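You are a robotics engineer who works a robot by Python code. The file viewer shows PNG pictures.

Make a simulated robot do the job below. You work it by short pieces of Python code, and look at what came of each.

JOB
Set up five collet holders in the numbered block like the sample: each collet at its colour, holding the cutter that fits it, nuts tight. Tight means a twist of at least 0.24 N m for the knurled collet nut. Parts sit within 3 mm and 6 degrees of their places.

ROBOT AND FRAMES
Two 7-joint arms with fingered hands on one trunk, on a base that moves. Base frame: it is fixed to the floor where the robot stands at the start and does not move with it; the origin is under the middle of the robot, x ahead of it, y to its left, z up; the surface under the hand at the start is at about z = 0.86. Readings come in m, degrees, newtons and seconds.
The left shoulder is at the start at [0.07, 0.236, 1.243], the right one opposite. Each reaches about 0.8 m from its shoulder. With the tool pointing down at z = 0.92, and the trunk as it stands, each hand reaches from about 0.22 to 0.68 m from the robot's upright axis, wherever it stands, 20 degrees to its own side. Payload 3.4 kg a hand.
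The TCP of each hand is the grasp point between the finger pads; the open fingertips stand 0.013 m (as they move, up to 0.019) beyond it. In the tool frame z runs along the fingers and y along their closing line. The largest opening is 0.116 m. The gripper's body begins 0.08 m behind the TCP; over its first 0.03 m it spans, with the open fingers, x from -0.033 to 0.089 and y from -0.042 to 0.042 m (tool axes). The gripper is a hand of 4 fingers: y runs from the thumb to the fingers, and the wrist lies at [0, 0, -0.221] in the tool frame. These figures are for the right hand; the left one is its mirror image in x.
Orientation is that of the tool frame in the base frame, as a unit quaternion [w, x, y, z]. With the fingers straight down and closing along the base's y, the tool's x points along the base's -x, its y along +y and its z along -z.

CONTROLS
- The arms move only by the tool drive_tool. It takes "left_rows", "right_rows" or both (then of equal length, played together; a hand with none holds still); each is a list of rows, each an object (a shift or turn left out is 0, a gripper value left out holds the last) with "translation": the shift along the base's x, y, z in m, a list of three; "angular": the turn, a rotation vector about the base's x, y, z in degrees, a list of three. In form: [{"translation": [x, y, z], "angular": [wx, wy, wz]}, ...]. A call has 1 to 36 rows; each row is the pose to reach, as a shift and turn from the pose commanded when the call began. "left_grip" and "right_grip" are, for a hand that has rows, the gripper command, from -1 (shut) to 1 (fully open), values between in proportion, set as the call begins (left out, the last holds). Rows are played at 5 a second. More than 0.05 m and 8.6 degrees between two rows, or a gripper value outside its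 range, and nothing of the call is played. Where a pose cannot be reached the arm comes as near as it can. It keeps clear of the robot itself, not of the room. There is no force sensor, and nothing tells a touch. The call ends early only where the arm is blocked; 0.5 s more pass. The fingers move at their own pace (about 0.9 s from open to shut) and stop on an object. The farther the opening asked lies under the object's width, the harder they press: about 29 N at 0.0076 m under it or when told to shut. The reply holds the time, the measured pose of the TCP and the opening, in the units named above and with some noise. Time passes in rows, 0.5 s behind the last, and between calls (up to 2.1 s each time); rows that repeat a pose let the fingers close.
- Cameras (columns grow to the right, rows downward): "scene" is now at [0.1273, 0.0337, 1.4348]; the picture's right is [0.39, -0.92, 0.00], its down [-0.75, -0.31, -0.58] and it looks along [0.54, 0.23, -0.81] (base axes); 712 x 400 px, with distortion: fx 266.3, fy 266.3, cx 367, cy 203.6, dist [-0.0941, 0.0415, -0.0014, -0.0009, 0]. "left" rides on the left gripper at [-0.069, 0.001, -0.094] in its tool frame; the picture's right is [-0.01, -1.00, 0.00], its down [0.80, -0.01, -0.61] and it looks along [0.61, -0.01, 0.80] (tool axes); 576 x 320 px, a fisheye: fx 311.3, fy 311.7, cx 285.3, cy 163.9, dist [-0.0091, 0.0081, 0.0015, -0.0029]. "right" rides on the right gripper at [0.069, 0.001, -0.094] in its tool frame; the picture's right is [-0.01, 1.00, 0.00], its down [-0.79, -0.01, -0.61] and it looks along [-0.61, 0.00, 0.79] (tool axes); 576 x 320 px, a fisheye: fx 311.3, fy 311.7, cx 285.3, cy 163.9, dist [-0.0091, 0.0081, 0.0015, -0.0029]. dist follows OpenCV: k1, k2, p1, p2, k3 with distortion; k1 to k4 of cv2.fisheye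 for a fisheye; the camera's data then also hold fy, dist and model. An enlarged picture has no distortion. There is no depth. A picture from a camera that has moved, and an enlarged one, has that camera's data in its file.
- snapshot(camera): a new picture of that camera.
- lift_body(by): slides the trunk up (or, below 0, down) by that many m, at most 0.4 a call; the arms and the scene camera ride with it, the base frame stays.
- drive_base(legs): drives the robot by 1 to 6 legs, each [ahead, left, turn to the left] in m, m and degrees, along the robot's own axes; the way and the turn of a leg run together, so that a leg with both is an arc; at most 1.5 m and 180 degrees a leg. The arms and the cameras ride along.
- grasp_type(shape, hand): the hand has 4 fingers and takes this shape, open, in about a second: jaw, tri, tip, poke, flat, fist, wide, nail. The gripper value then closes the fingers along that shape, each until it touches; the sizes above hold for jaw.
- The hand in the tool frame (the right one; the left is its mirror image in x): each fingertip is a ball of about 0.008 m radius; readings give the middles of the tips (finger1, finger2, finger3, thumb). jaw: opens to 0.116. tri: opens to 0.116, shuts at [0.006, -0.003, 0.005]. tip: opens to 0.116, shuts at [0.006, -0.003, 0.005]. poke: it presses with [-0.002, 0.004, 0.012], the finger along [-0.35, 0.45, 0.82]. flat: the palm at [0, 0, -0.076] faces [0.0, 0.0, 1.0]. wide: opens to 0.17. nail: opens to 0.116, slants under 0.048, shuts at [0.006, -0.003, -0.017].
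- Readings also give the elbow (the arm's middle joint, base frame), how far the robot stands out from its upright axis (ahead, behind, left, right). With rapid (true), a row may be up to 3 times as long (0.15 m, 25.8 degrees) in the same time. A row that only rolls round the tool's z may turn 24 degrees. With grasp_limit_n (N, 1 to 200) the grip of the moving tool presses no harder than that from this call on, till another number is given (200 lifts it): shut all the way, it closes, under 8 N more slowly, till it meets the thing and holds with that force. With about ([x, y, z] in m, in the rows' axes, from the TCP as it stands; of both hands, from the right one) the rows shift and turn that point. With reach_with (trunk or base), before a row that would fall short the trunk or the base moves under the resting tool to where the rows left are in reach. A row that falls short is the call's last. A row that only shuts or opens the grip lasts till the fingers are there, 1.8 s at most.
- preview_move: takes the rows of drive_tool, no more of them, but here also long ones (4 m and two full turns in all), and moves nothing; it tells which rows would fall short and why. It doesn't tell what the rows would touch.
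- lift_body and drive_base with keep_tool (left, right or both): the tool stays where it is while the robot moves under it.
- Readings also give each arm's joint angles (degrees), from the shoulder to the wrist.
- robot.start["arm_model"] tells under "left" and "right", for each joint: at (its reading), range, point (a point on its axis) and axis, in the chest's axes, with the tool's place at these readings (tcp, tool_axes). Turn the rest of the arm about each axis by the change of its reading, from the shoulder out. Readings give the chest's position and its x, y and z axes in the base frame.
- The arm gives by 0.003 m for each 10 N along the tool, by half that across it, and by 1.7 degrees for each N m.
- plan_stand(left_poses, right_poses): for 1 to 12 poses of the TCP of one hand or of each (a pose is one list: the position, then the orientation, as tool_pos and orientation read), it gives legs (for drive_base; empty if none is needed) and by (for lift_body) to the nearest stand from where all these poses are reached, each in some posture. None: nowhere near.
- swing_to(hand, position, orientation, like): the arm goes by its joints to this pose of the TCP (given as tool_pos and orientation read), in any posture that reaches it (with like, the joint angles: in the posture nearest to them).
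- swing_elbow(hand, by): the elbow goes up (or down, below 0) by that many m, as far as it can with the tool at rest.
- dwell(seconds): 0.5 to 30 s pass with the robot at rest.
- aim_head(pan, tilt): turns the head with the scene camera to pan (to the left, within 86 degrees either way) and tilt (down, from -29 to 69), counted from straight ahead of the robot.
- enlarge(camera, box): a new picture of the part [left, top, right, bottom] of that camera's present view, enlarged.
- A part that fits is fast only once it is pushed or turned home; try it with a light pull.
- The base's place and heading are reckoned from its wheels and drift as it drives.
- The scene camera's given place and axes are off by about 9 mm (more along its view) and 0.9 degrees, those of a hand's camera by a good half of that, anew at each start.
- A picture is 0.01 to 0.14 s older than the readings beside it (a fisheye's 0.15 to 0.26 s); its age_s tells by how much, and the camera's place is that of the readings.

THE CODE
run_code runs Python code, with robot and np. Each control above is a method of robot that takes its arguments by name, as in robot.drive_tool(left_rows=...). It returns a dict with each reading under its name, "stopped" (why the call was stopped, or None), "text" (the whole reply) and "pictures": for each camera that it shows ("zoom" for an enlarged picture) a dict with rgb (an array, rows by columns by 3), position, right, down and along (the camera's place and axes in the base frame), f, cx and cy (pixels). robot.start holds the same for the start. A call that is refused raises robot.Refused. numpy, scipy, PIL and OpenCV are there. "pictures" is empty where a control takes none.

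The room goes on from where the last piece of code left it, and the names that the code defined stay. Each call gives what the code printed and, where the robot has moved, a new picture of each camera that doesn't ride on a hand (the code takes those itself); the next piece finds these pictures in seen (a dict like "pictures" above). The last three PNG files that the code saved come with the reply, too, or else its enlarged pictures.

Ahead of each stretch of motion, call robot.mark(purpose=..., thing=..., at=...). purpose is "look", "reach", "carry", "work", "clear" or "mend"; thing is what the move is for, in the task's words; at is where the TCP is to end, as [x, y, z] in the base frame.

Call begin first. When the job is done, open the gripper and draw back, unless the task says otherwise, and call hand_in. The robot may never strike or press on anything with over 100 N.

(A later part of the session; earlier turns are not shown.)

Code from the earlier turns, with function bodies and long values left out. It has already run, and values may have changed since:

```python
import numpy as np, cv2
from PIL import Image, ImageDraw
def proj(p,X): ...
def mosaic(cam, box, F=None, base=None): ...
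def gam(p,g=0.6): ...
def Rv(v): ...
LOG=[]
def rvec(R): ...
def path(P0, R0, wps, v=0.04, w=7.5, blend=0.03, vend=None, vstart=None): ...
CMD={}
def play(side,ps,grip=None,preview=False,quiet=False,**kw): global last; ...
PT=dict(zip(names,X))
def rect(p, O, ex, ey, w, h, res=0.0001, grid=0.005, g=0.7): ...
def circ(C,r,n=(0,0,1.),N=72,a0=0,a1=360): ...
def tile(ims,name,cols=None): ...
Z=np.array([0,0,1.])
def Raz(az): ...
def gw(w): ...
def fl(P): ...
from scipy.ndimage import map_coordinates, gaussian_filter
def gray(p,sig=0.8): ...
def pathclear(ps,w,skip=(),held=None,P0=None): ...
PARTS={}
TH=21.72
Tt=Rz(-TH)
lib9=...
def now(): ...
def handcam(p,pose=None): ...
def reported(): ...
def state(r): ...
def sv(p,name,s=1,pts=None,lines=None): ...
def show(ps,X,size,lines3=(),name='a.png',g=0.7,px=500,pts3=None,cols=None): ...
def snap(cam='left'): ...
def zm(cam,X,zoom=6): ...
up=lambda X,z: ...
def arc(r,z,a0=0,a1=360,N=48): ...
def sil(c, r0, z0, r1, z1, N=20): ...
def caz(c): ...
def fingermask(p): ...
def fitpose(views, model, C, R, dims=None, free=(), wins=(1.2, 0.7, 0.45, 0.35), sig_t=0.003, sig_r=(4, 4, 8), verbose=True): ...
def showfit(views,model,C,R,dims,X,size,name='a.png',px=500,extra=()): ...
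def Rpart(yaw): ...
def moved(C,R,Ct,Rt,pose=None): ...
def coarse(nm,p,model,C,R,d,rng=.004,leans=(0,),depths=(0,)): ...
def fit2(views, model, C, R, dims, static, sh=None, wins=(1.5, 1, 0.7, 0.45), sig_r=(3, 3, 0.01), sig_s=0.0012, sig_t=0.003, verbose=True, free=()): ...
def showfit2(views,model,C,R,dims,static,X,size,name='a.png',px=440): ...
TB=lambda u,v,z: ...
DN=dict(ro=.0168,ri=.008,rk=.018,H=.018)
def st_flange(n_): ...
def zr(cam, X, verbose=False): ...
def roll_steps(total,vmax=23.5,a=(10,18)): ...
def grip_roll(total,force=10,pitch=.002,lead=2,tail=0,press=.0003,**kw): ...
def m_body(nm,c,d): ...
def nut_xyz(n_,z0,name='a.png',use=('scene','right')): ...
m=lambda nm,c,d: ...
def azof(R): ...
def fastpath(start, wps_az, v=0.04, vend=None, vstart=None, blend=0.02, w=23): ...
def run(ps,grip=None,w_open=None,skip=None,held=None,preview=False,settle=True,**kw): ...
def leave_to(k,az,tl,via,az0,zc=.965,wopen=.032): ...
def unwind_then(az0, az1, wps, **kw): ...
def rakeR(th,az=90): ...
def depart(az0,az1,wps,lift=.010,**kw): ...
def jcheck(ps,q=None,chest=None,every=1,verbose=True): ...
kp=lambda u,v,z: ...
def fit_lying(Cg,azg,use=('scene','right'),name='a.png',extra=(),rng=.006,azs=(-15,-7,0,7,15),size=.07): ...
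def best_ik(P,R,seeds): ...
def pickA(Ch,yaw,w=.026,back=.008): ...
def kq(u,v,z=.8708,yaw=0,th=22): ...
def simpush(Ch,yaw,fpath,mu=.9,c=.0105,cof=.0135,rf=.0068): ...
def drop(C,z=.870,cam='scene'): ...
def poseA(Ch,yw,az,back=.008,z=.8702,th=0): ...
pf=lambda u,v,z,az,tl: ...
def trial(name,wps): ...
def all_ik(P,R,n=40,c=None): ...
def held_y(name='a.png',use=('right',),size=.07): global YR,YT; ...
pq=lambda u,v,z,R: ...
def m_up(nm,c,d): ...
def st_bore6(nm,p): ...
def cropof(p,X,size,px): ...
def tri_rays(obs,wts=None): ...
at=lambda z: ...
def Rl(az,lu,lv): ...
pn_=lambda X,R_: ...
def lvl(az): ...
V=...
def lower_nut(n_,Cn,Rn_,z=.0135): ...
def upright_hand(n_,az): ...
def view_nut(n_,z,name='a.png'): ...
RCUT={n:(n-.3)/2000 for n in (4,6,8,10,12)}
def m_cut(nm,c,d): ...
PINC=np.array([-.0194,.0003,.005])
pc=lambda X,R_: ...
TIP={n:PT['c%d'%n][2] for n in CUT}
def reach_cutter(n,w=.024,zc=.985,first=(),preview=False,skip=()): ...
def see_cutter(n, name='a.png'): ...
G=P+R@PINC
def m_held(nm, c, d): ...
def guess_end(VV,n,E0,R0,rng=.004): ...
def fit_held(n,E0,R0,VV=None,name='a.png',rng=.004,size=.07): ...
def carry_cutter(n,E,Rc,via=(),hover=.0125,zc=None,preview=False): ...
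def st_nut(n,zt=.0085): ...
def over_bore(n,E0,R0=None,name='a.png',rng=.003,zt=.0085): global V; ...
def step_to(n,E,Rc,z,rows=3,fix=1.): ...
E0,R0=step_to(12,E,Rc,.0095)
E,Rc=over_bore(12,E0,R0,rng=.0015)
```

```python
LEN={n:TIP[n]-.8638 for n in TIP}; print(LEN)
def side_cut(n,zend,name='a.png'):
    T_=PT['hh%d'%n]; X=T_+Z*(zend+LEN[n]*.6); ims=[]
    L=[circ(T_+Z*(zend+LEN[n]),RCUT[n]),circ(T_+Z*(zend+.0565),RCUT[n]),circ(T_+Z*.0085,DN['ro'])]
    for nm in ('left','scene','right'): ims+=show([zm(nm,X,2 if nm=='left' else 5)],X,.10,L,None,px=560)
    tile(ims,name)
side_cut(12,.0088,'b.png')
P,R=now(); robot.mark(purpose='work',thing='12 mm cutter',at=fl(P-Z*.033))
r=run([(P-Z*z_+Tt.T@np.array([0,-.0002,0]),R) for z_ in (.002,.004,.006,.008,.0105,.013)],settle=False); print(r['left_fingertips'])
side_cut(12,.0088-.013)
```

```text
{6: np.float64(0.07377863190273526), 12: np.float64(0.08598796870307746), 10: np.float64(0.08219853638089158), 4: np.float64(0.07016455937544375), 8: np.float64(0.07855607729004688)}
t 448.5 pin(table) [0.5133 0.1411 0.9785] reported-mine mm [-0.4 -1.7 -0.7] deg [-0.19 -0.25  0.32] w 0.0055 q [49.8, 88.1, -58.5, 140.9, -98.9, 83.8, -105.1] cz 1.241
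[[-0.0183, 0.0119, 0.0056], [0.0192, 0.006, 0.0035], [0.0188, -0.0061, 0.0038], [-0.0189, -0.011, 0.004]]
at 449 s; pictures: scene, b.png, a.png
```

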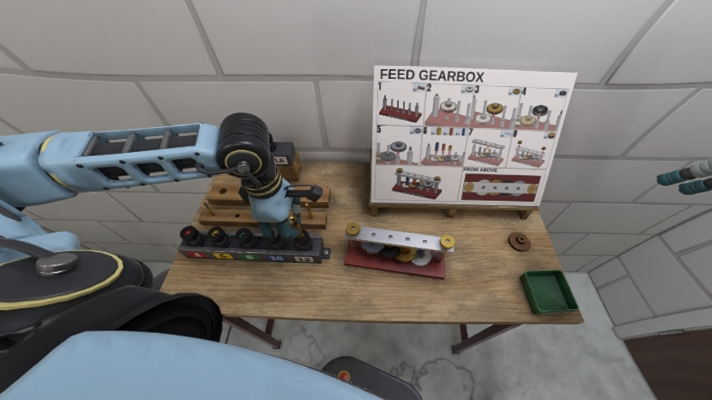

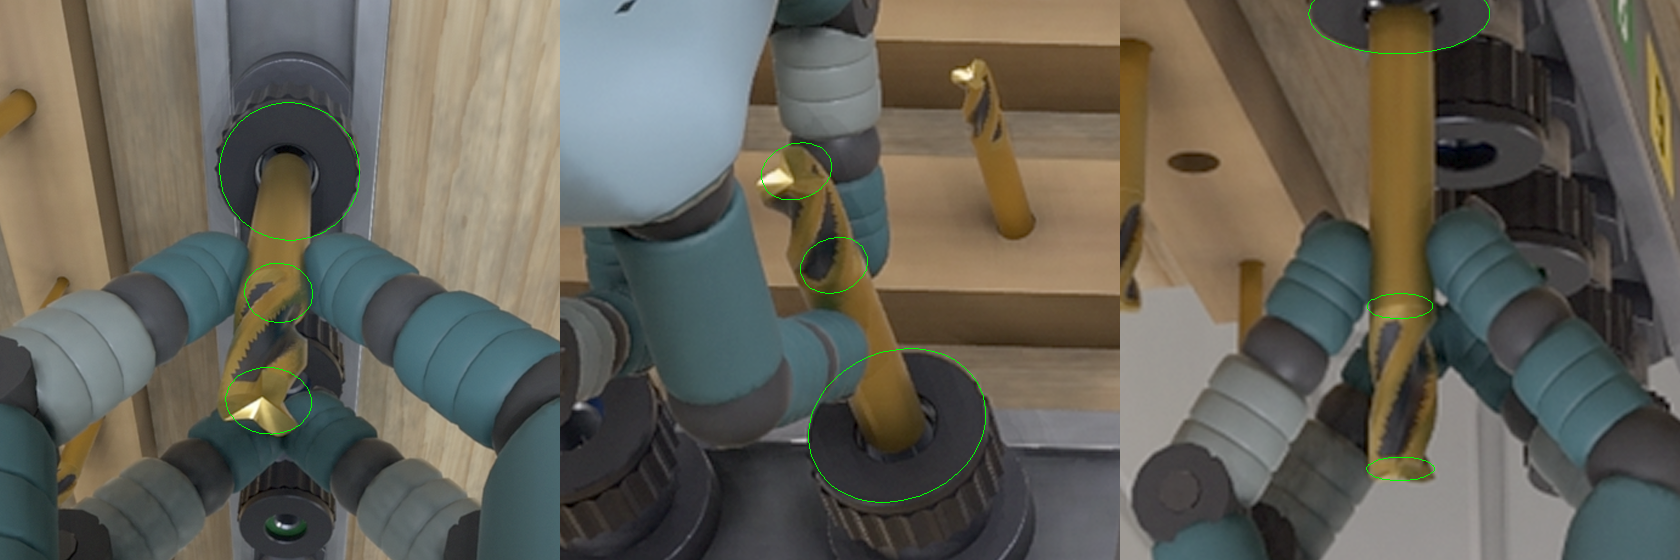

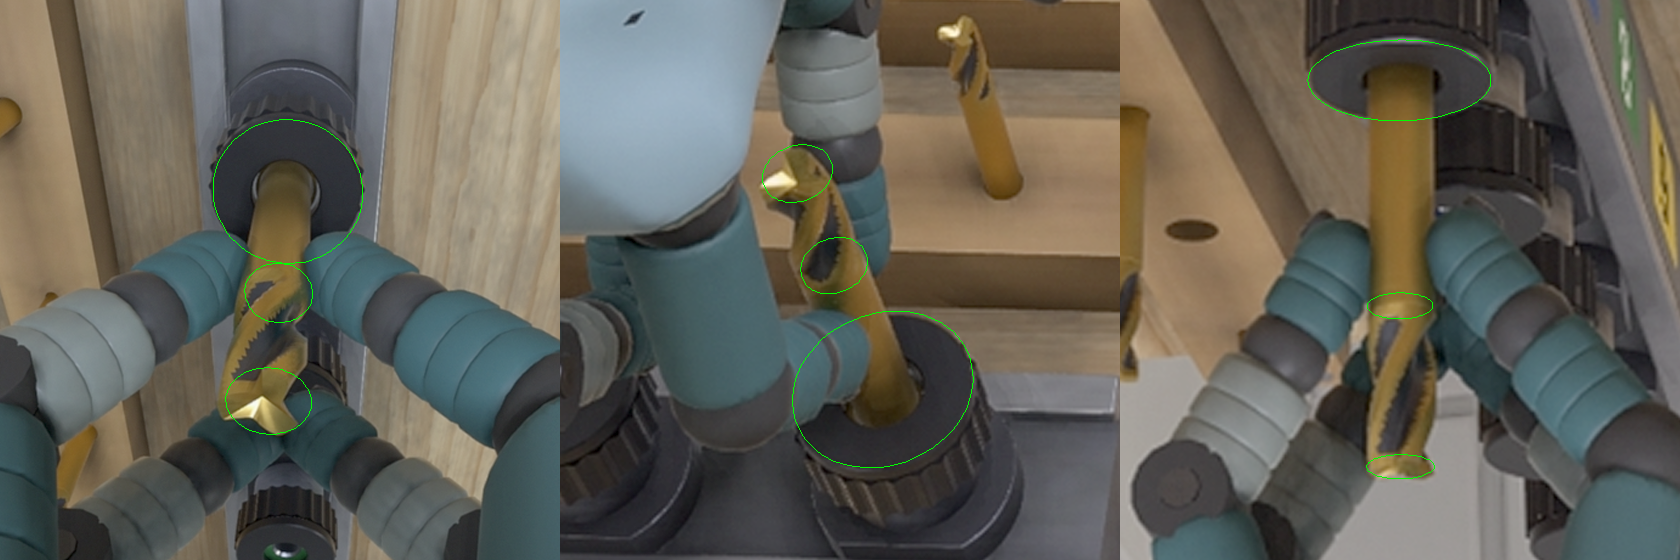

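```python
P,R=now()
r=run([(P-Z*z_,R) for z_ in (.004,.009,.014,.018,.0205,.022)],settle=False); print(r['left_fingertips'])
side_cut(12,.0088-.035)
```

```text
t 450.1 pin(table) [0.5133 0.1411 0.9565] reported-mine mm [ 0.1 -1.8  1.2] deg [-0.31 -0.36  0.41] w 0.0054 q [47.3, 87.4, -60.6, 140.0, -102.7, 81.0, -105.0] cz 1.242
[[-0.0183, 0.0119, 0.0042], [0.0192, 0.006, 0.0035], [0.0188, -0.0061, 0.0038], [-0.0194, -0.0108, 0.0049]]
at 450 s; pictures: scene, a.png
```

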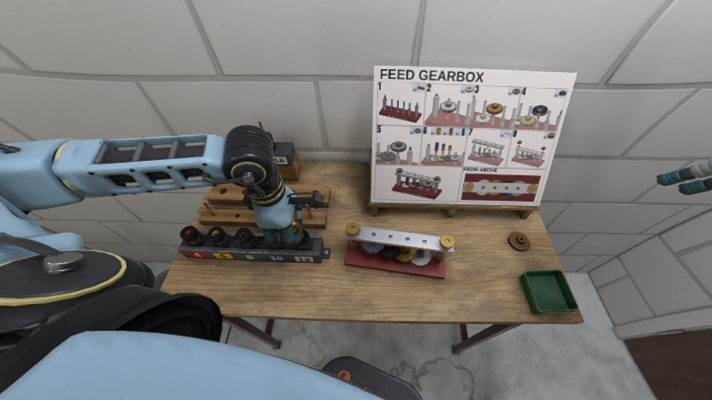

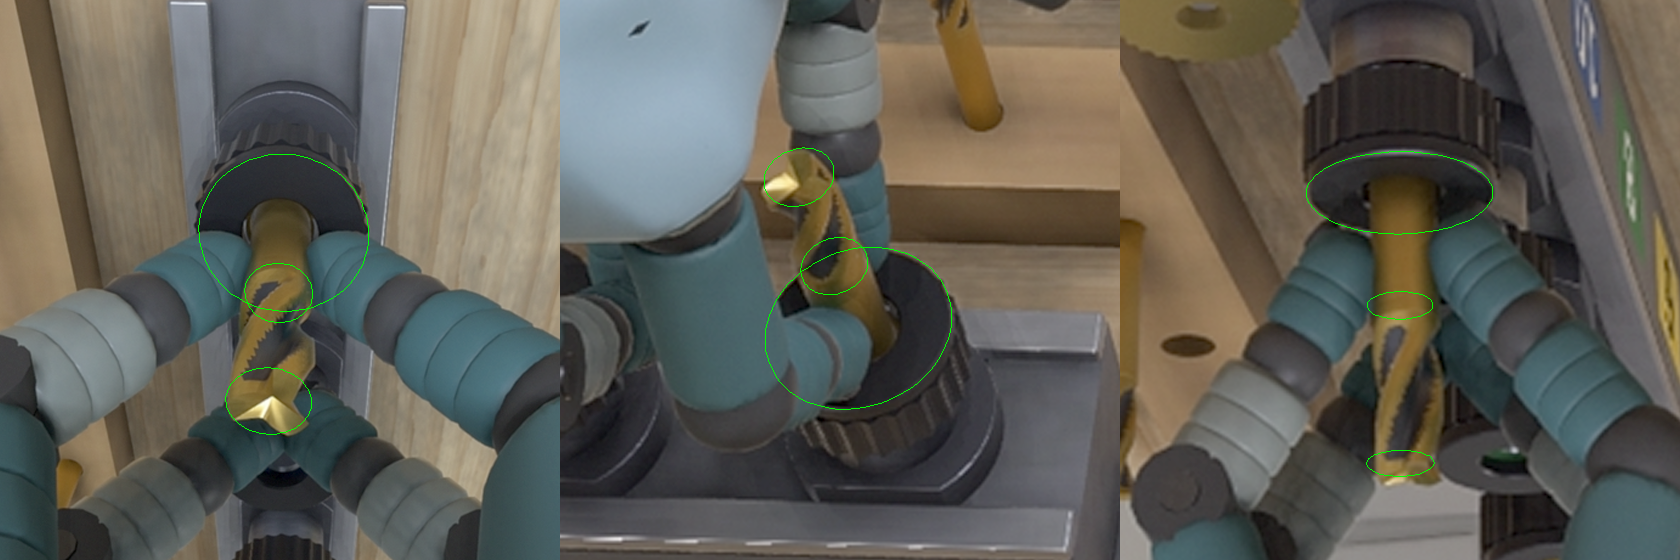

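```python
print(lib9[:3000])
A=[]
for i in range(12):
    s=robot.snapshot(camera='left'); p=s['pictures']['left']; A.append(np.r_[p['position'],p['right']])
print(np.array(A).std(0)); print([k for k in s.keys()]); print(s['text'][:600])
Image.new('RGB',(8,8)).save('a.png')
```

```text
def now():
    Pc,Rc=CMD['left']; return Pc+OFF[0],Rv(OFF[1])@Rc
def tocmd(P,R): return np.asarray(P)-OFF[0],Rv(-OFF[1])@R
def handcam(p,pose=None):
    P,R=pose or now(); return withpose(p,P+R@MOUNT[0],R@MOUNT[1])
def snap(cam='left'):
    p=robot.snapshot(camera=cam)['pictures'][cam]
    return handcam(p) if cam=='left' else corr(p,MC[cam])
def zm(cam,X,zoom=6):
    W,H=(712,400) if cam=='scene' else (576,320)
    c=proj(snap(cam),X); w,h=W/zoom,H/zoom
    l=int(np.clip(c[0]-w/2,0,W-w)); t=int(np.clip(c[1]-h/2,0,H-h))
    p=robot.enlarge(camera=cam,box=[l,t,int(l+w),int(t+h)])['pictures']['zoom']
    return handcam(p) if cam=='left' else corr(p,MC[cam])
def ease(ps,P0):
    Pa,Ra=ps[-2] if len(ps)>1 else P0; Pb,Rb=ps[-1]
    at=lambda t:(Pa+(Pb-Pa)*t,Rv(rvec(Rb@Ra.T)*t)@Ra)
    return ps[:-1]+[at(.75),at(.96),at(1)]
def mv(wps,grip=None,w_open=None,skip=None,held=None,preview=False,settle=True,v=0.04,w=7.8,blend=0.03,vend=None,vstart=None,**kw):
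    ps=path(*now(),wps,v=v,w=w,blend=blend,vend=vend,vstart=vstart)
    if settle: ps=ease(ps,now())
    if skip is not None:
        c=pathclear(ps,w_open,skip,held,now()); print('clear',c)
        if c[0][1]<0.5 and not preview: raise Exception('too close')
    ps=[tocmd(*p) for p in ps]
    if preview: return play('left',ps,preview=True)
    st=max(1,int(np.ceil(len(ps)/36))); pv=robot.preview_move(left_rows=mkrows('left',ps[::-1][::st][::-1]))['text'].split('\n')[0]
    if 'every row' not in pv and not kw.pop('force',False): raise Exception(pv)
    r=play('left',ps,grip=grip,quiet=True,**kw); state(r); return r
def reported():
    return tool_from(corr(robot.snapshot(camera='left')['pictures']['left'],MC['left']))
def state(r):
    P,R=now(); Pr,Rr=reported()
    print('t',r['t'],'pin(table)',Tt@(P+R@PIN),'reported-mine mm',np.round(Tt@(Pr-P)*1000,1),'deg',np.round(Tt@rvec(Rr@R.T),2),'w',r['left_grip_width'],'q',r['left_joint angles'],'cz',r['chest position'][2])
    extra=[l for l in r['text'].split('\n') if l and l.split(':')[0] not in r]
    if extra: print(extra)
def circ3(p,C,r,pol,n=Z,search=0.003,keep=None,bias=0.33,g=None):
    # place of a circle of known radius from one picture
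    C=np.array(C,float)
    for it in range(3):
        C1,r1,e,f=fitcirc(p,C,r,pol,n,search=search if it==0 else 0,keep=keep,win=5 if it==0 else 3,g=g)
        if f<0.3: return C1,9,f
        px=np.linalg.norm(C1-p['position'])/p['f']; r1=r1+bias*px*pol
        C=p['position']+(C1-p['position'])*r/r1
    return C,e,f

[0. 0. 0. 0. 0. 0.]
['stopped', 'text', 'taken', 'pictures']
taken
at 450 s; pictures: a.png
```

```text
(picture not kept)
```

```python
def to_nut(n,az1,w=.025,zt=.0065,preview=False,az0=-90,dxy=(0,0)):
    T_=PT['hh%d'%n]+Tt.T@np.r_[dxy,0]; P,R=now(); z0=P[2]+.002; s=np.sign(az1-az0); D=abs(az1-az0); zT=T_[2]+zt
    ps=[(up(P,z0),R)]
    for i,(x,f) in enumerate(((.7,0),(.25,0),(0,.15),(0,.65),(0,1))):
        Ri=Raz(az0+s*min(D,(4,11,19,27,35)[i]*min(1,D/35))); ps.append((up(T_,z0+(zT-z0)*f)-Ri@np.array([PINC[0]*x,0,0]),Ri))
    if D>35: ps+=[(ps[-1][0],Raz(az0+s*35+t)) for t in roll_steps(s*(D-35),a=(14,))]
    ps.append(ps[-1])
    c=pathclear(ps,w,['table','N%d'%n,'K%d'%n,'Hhole%d'%n,'c%d'%n],P0=(P,R)); print(len(ps),c); jcheck(ps)
    if preview: return
    assert c[0][1]>.5
    robot.mark(purpose='reach',thing='collet nut',at=fl(ps[-1][0]))
    return run(ps,grip=gw(w),settle=False)
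def put_cut(n): PARTS['c%d'%n]=[(PT['hh%d'%n]+Z*(LEN[n]-.0245),RCUT[n])]
put_cut(12)
r=to_nut(12,70)
TV={}
def grab(n,tag):
    X=PT['hh%d'%n]+Z*.002; TV[tag]=dict(z=zm('left',X,2.6),w=snap('left'),m=handcam(mosaic('left',[60,0,520,200])),pose=now(),rep=reported(),tips=np.array(LOG[-1][0]['left_fingertips']),sc=zr('scene',X),rt=zr('right',X))
    return TV[tag]
g=grab(12,'0'); X=PT['hh12']+Z*.002
tile(show([g['z'],g['sc'],g['rt']],X,.07,[circ(PT['hh12']+Z*.0085,DN['ro'])],None,px=520,g=.5),'a.png'); sv(gam(g['m'],.6),'b.png',.6)
```

```text
14 [('N10', 1.5), ('K10', 10.4), ('Hhole10', 11.0), ('block', 21.5)]
margins [109.  60.  85.   5.  58.  28.  66.] err [0. 0.] q end [  43.   79.  -58.  136. -106.   86.   57.]
t 453.3 pin(table) [0.5194 0.1569 0.9388] reported-mine mm [ 0.  -1.3 -1.6] deg [-0.04 -0.17  0.32] w 0.0255 q [43.6, 78.4, -59.1, 136.4, -106.9, 86.0, 58.2] cz 1.2408
at 453 s; pictures: scene, a.png
```

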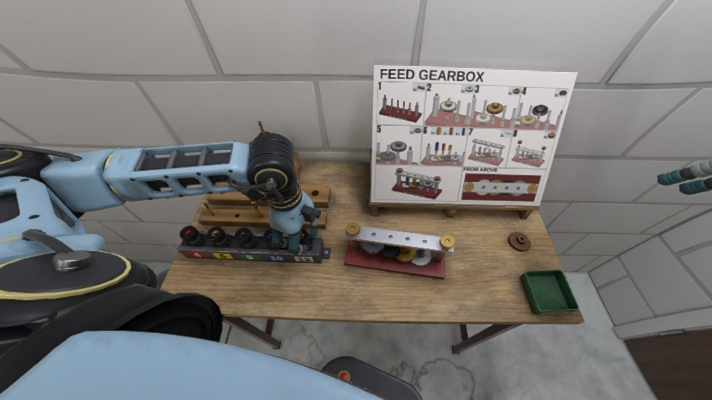

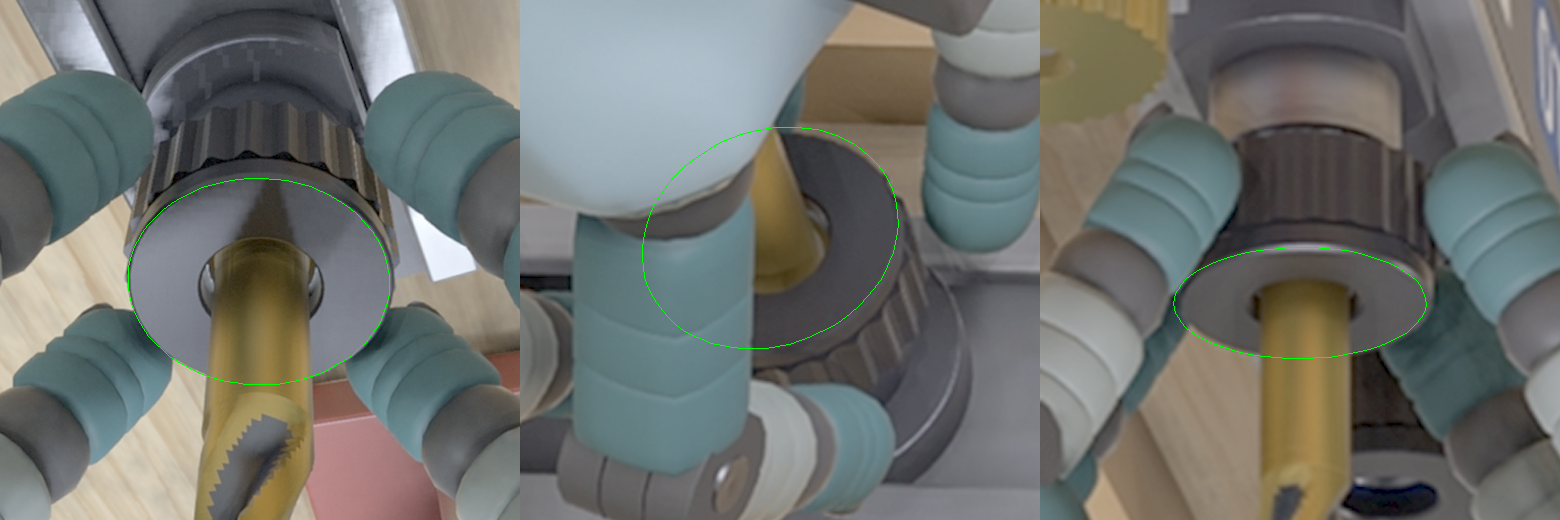

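```python
robot.mark(purpose='work',thing='collet nut',at=fl(now()[0]))
r=grip_roll(100,force=20,pitch=.0015,lead=3,tail=1,press=0.0,vmax=18,a=(8,14)); print(r['left_fingertips'])
g=grab(12,'1')
def show_g(tags,n,name='a.png',px=480):
    X=PT['hh%d'%n]+Z*.002; ims=[]
    for t_ in tags: g=TV[t_]; ims+=show([g['z'],g['sc'],g['rt']],X,.07,[],None,px=px,g=.5)
    tile(ims,name,3)
show_g(['1'],12,px=560)
```

```text
t 456.6 pin(table) [0.5297 0.13   0.9384] reported-mine mm [-0.6  0.6 -1.8] deg [-0.13 -0.03  0.18] w 0.0122 q [44.4, 78.8, -60.2, 136.5, -106.9, 85.3, -42.1] cz 1.2408
[[-0.0187, 0.0143, 0.0039], [0.0191, 0.0065, 0.0023], [0.0193, -0.0076, 0.0027], [-0.0194, -0.0136, 0.0041]]
at 457 s; pictures: scene, a.png
```

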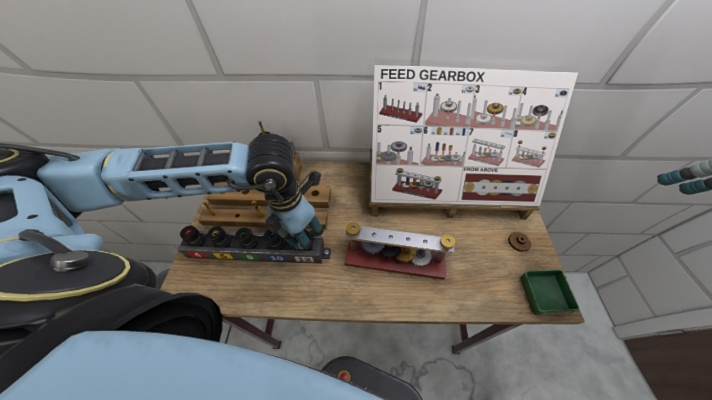

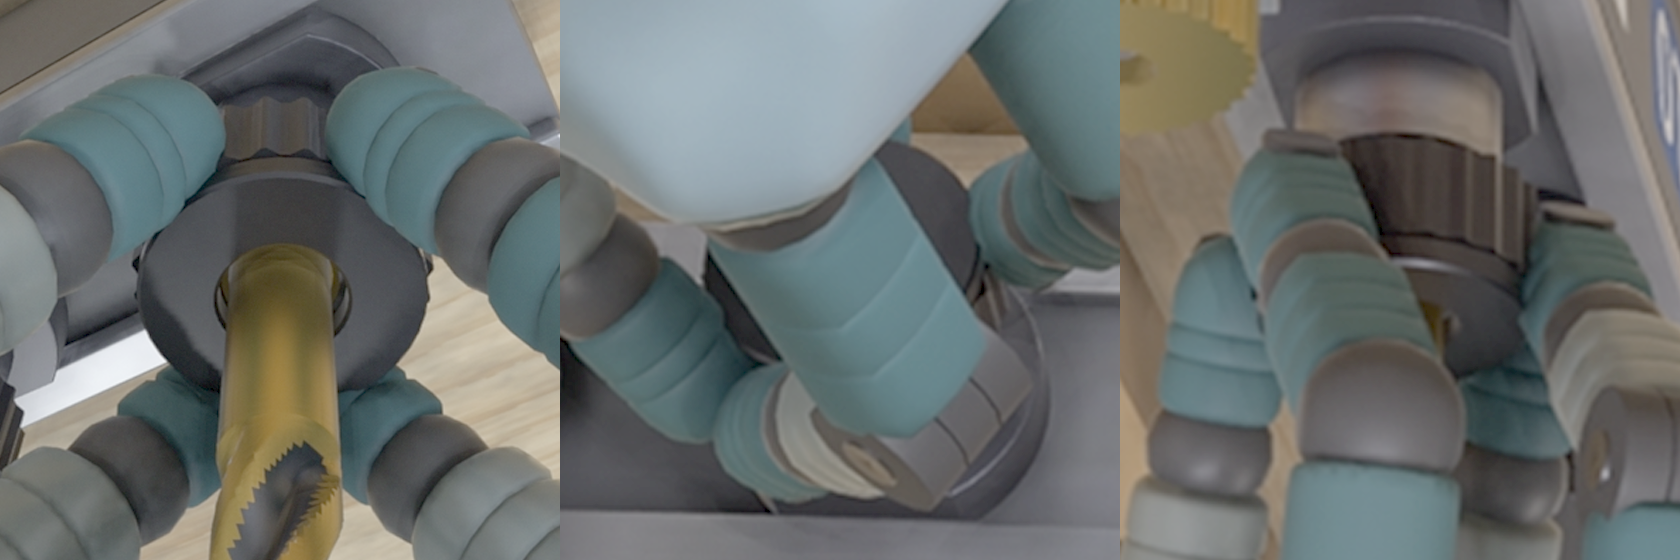

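```python
def more(deg,force=20,rows=2):
    P,R=CMD['left']; ps=[(P-Z*.0015*t/360,R@Rv([0,0,t])) for t in np.linspace(0,deg,rows+1)[1:]]
    r=play('left',ps+[ps[-1]],quiet=True,grasp_limit_n=force); state(r); print(r['left_fingertips']); return r
def unwrap_knurl(p,n,az0,half=50,z0=-.008,z1=.007):
    C=PT['hh%d'%n]; az=np.radians(az0+TH+np.linspace(half,-half,int(half*2*6))); zz=np.linspace(z1,z0,150)
    X=C+np.stack([.0175*np.cos(az)[None]+0*zz[:,None],.0175*np.sin(az)[None]+0*zz[:,None],zz[:,None]+0*az[None]],-1)
    uv=proj(p,X.reshape(-1,3)).reshape(len(zz),len(az),2).astype(np.float32); im=cv2.remap(p['rgb'],uv[...,0],uv[...,1],cv2.INTER_CUBIC)
    im=np.clip(255*(im/140.)**.8,0,255).astype(np.uint8); im[:8,::30]=(255,0,255); return im
r=more(22.5); g=grab(12,'2')
def knurls(tags,n,name='b.png'):
    ims=[]
    for t_ in tags:
        g=TV[t_]; c=Tt@(g['rt']['position']-PT['hh%d'%n])
        ims+=[unwrap_knurl(g['z'],n,azof(g['pose'][1])),unwrap_knurl(g['rt'],n,np.degrees(np.arctan2(c[1],c[0])))]
    tile(ims,name,2)
show_g(['1','2'],12,px=520); knurls(['0','1','2'],12)
```

```text
t 457.9 pin(table) [0.5249 0.1244 0.9383] reported-mine mm [-0.6  0.3 -2.6] deg [ 0.01 -0.03  0.05] w 0.0124 q [44.7, 78.8, -60.5, 136.3, -106.8, 85.4, -64.8] cz 1.2408
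[[-0.0187, 0.0143, 0.0039], [0.0191, 0.0065, 0.0023], [0.0193, -0.0076, 0.0027], [-0.0201, -0.0125, 0.0032]]
at 458 s; pictures: scene, a.png, b.png
```

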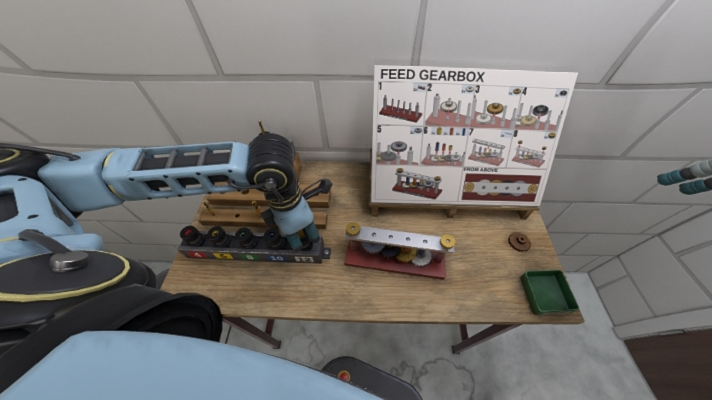

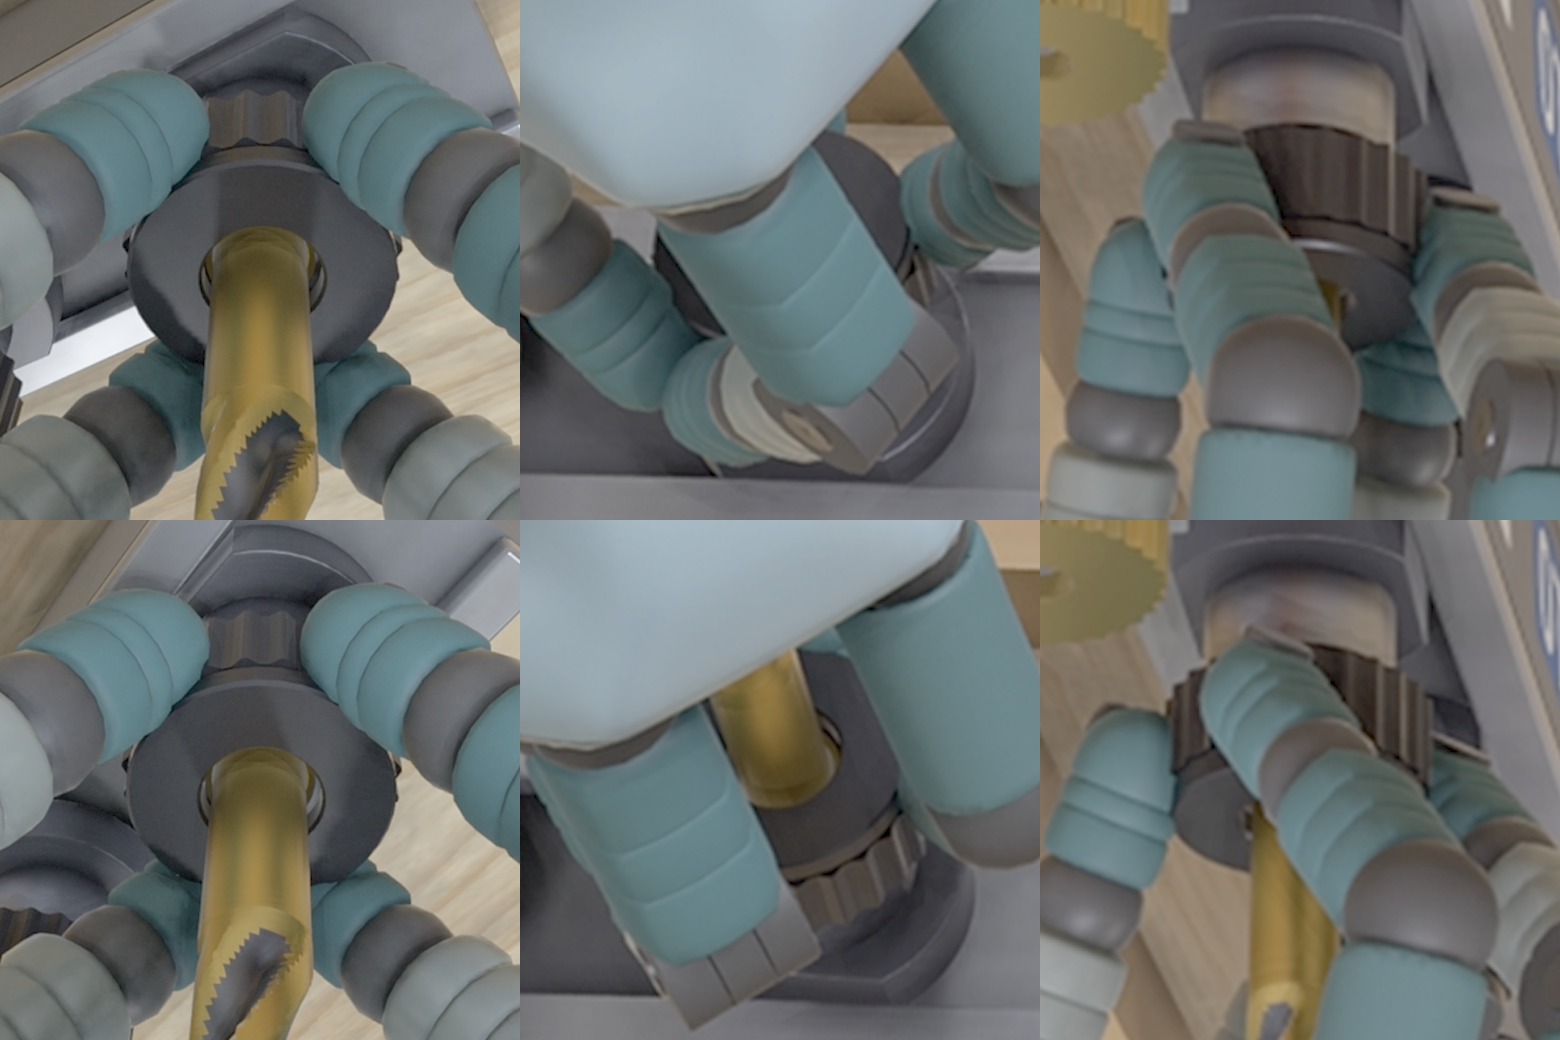

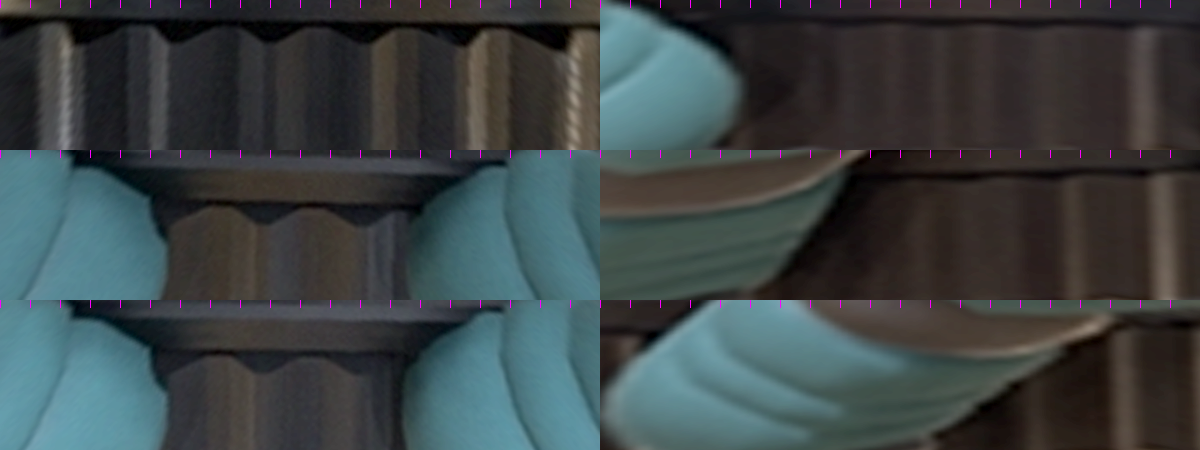

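```python
r=more(22.5); g=grab(12,'3')
show_g(['3'],12,px=520); knurls(['1','2','3'],12)
```

```text
t 459.2 pin(table) [0.5184 0.1211 0.9382] reported-mine mm [ 0.2  0.5 -2. ] deg [ 0.05 -0.44 -0.01] w 0.0123 q [50.7, 79.6, -66.5, 136.6, -106.2, 84.2, -86.9] cz 1.2379
[[-0.0187, 0.0143, 0.0039], [0.0191, 0.0065, 0.0023], [0.0193, -0.0076, 0.0027], [-0.0201, -0.0125, 0.0032]]
at 459 s; pictures: scene, a.png, b.png
```

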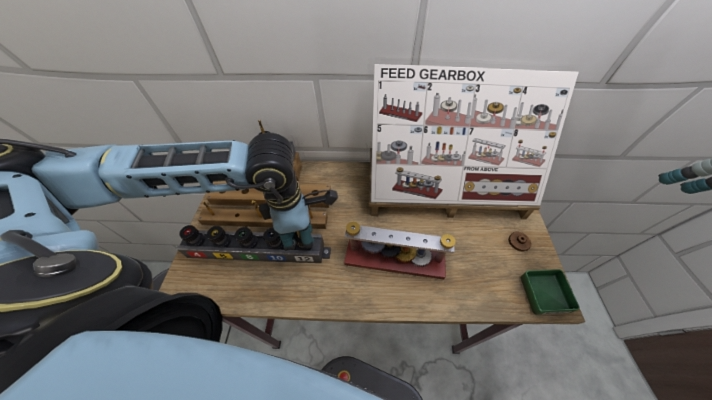

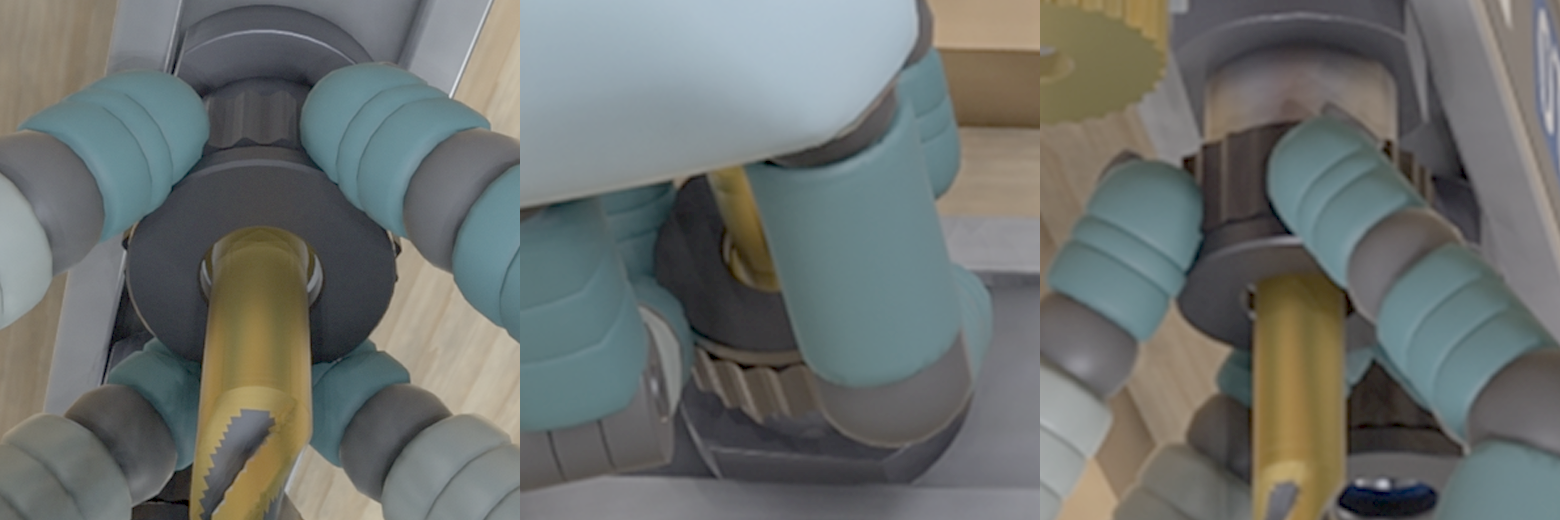

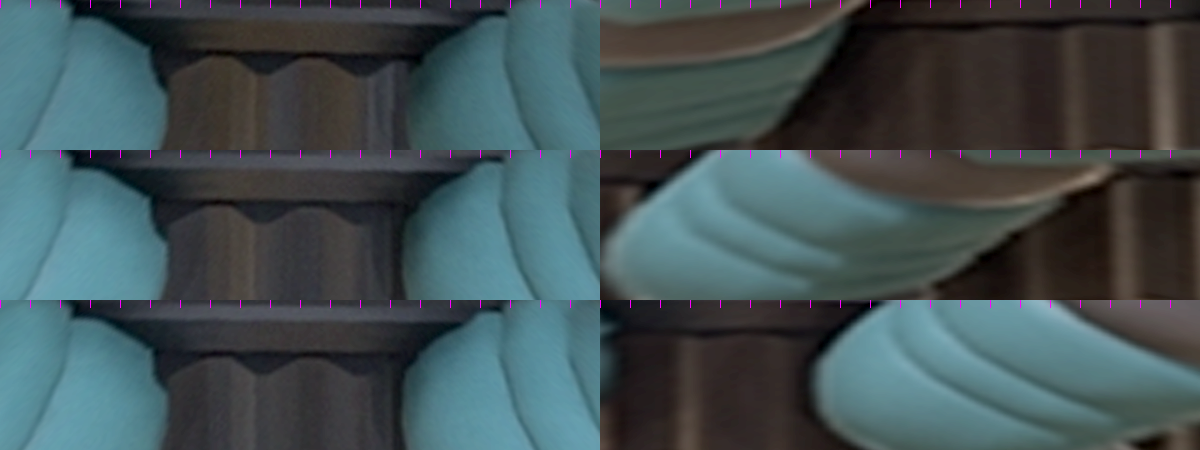

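```python
r=more(37.5,rows=3); g=grab(12,'4')
show_g(['4'],12,px=520); knurls(['2','3','4'],12)
```

```text
t 460.7 pin(table) [0.5063 0.1217 0.938 ] reported-mine mm [ 0.6  0.8 -2.2] deg [-0.19 -0.38  0.31] w 0.0123 q [50.7, 79.8, -66.5, 136.6, -106.1, 83.9, -124.3] cz 1.2384
[[-0.0187, 0.0143, 0.0039], [0.0191, 0.0065, 0.0023], [0.0193, -0.0076, 0.0027], [-0.0201, -0.0125, 0.0032]]
at 461 s; pictures: scene, a.png, b.png
```

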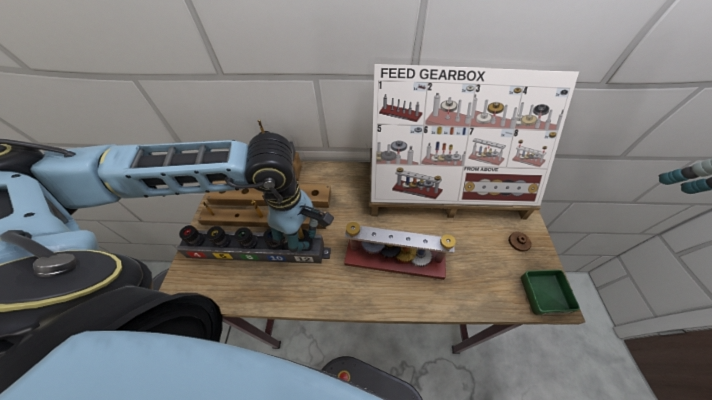

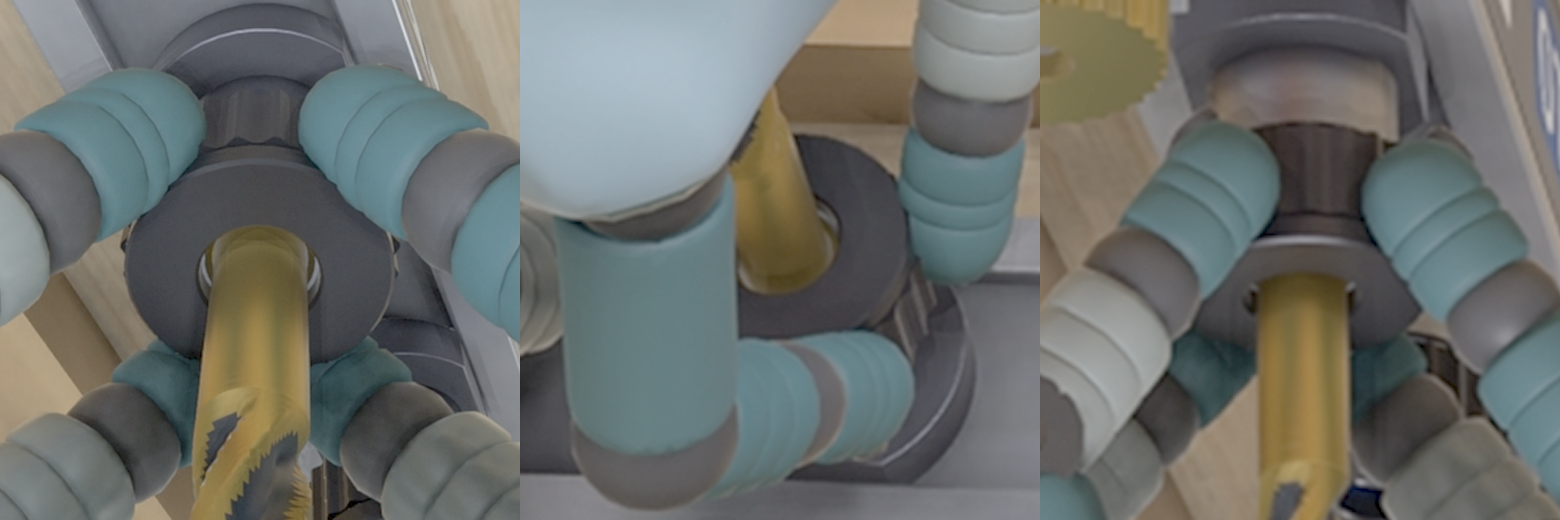

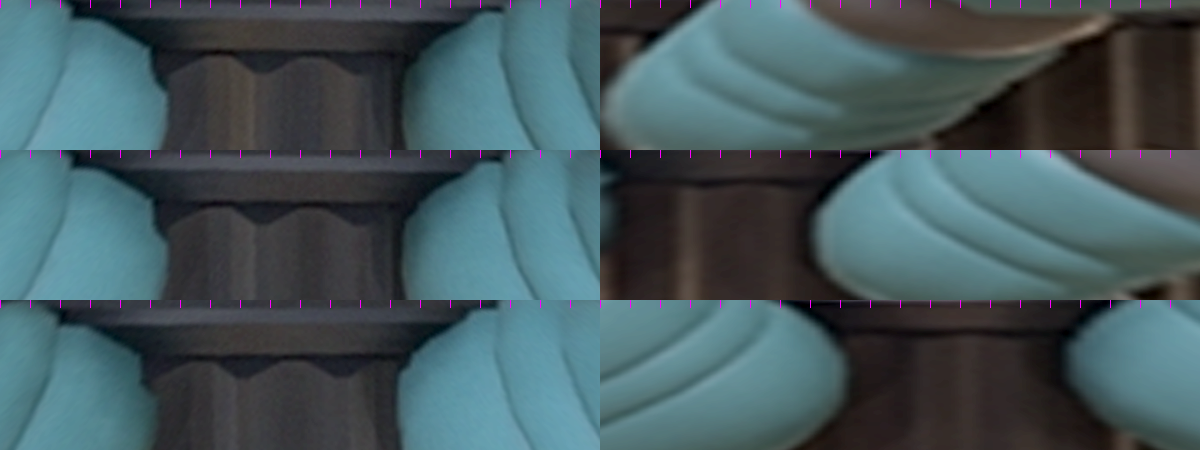

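```python
def hand_yaw(g,n,verbose=False):
    # true heading of the hand against the block's rails, minus the commanded one (deg, + = counter-clockwise)
    p=g['m']; gray(p); fingermask(p); v0=(Tt@PT['hh%d'%n])[1]; res=[]
    im=rect(p,TB(.5135,v0,.909),-Tt[1],Tt[0],.16,.075,res=.0001,grid=0,g=.7).astype(np.float32)
    return im
r=more(12,rows=2); g=grab(12,'5')
knurls(['3','4','5'],12)
tile([hand_yaw(TV[t_],12).astype(np.uint8)[::2,::2] for t_ in ('2','3','4','5')],'a.png',2)
```

```text
t 462.0 pin(table) [0.5028 0.1235 0.938 ] reported-mine mm [ 1.8  0.2 -2.3] deg [ 0.12 -0.26  0.93] w 0.0122 q [50.9, 79.4, -66.5, 136.3, -106.1, 84.4, -135.6] cz 1.2384
[[-0.0187, 0.0143, 0.0039], [0.0184, 0.0054, 0.0031], [0.0193, -0.0076, 0.0027], [-0.0201, -0.0125, 0.0032]]
at 462 s; pictures: scene, b.png, a.png
```

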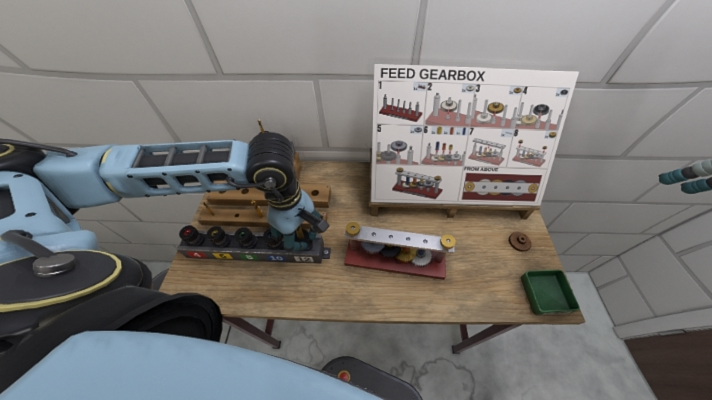

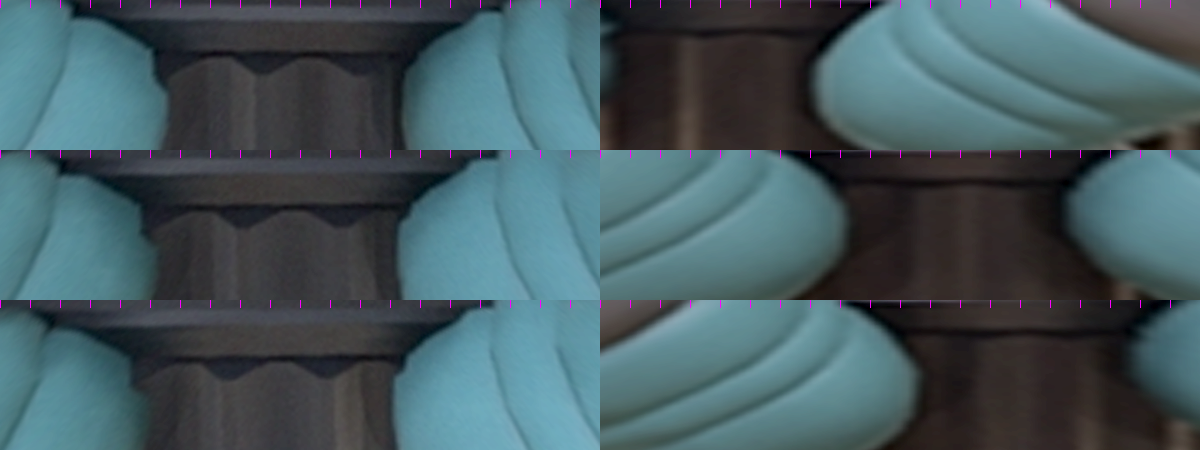

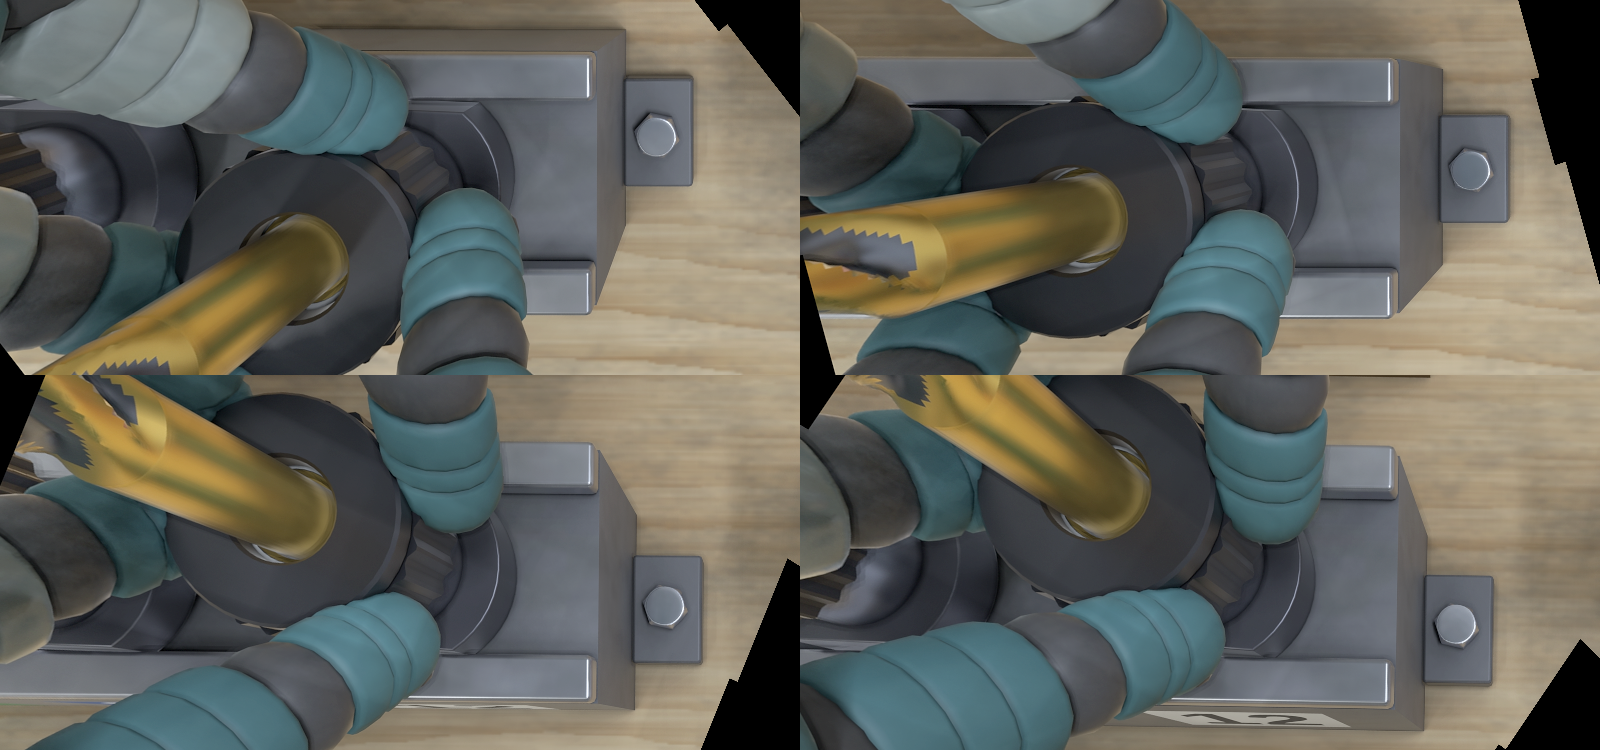

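```python
from scipy.ndimage import gaussian_filter1d
def hand_yaw(g,n,dbg=None):
    p=g['m']; v0=(Tt@PT['hh%d'%n])[1]; res=.0001; W,Hh=.22,.07
    im=rect(p,TB(.5135,v0,.909),-Tt[1],Tt[0],W,Hh,res=res,grid=0,g=.7).astype(np.float32); ny,nx=im.shape[:2]
    sm=gaussian_filter(im,(2,2,0)); teal=(sm[...,1]>1.12*sm[...,0]+2)&(sm[...,2]>1.12*sm[...,0]+2)&(sm[...,2]<1.15*sm[...,1]); bad=teal|(sm.sum(2)<12)
    bad=cv2.dilate(bad.astype(np.uint8),np.ones((25,25),np.uint8))>0
    gr=im.mean(2); gy=gaussian_filter(gr,(1.5,8),order=(1,0)); gx=gaussian_filter(gr,(1.5,8),order=(0,1))
    yy,xx=np.mgrid[:ny,:nx]; uu=(ny/2-yy)*res; band=(np.abs(np.abs(uu)-.02)<.008)
    w=gy*band*(~bad)*(np.abs(gx)<.15*np.abs(gy)+.05); m=np.abs(w)>.6; x=xx[m]-nx/2; y=yy[m]; ww=np.clip(w[m],-4,4)
    A=np.arange(-2.5,2.5,.02); S=[]
    for a_ in A:
        t=(y+x*np.tan(np.radians(a_)))*4+400; h=np.bincount(np.round(t).astype(int),ww,minlength=4*ny+900); S.append((gaussian_filter1d(h,4)**2).sum())
    S=np.array(S); a_=A[S.argmax()]
    if dbg is not None: dbg.append(np.clip(128+w*25,0,255).astype(np.uint8)[::3,::3,None].repeat(3,2))
    return round(-a_,2),round(float(S.max()/np.median(S)),2)
dbg=[]
for t_ in '012345':
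    g=TV[t_]; print(t_,round(azof(g['pose'][1]),1),'rails',hand_yaw(g,12,dbg),'reading',round((Tt@rvec(g['rep'][1]@g['pose'][1].T))[2],2))
tile(dbg,'a.png',2)
```

```text
0 70.0 rails (np.float64(-0.34), 1.93) reading 0.32
1 -30.0 rails (np.float64(0.32), 2.3) reading 0.18
2 -52.5 rails (np.float64(-0.1), 1.77) reading 0.05
3 -75.0 rails (np.float64(0.1), 1.84) reading -0.01
4 -112.5 rails (np.float64(0.42), 2.23) reading 0.31
5 -124.5 rails (np.float64(1.04), 1.51) reading 0.93
at 462 s; pictures: a.png
```

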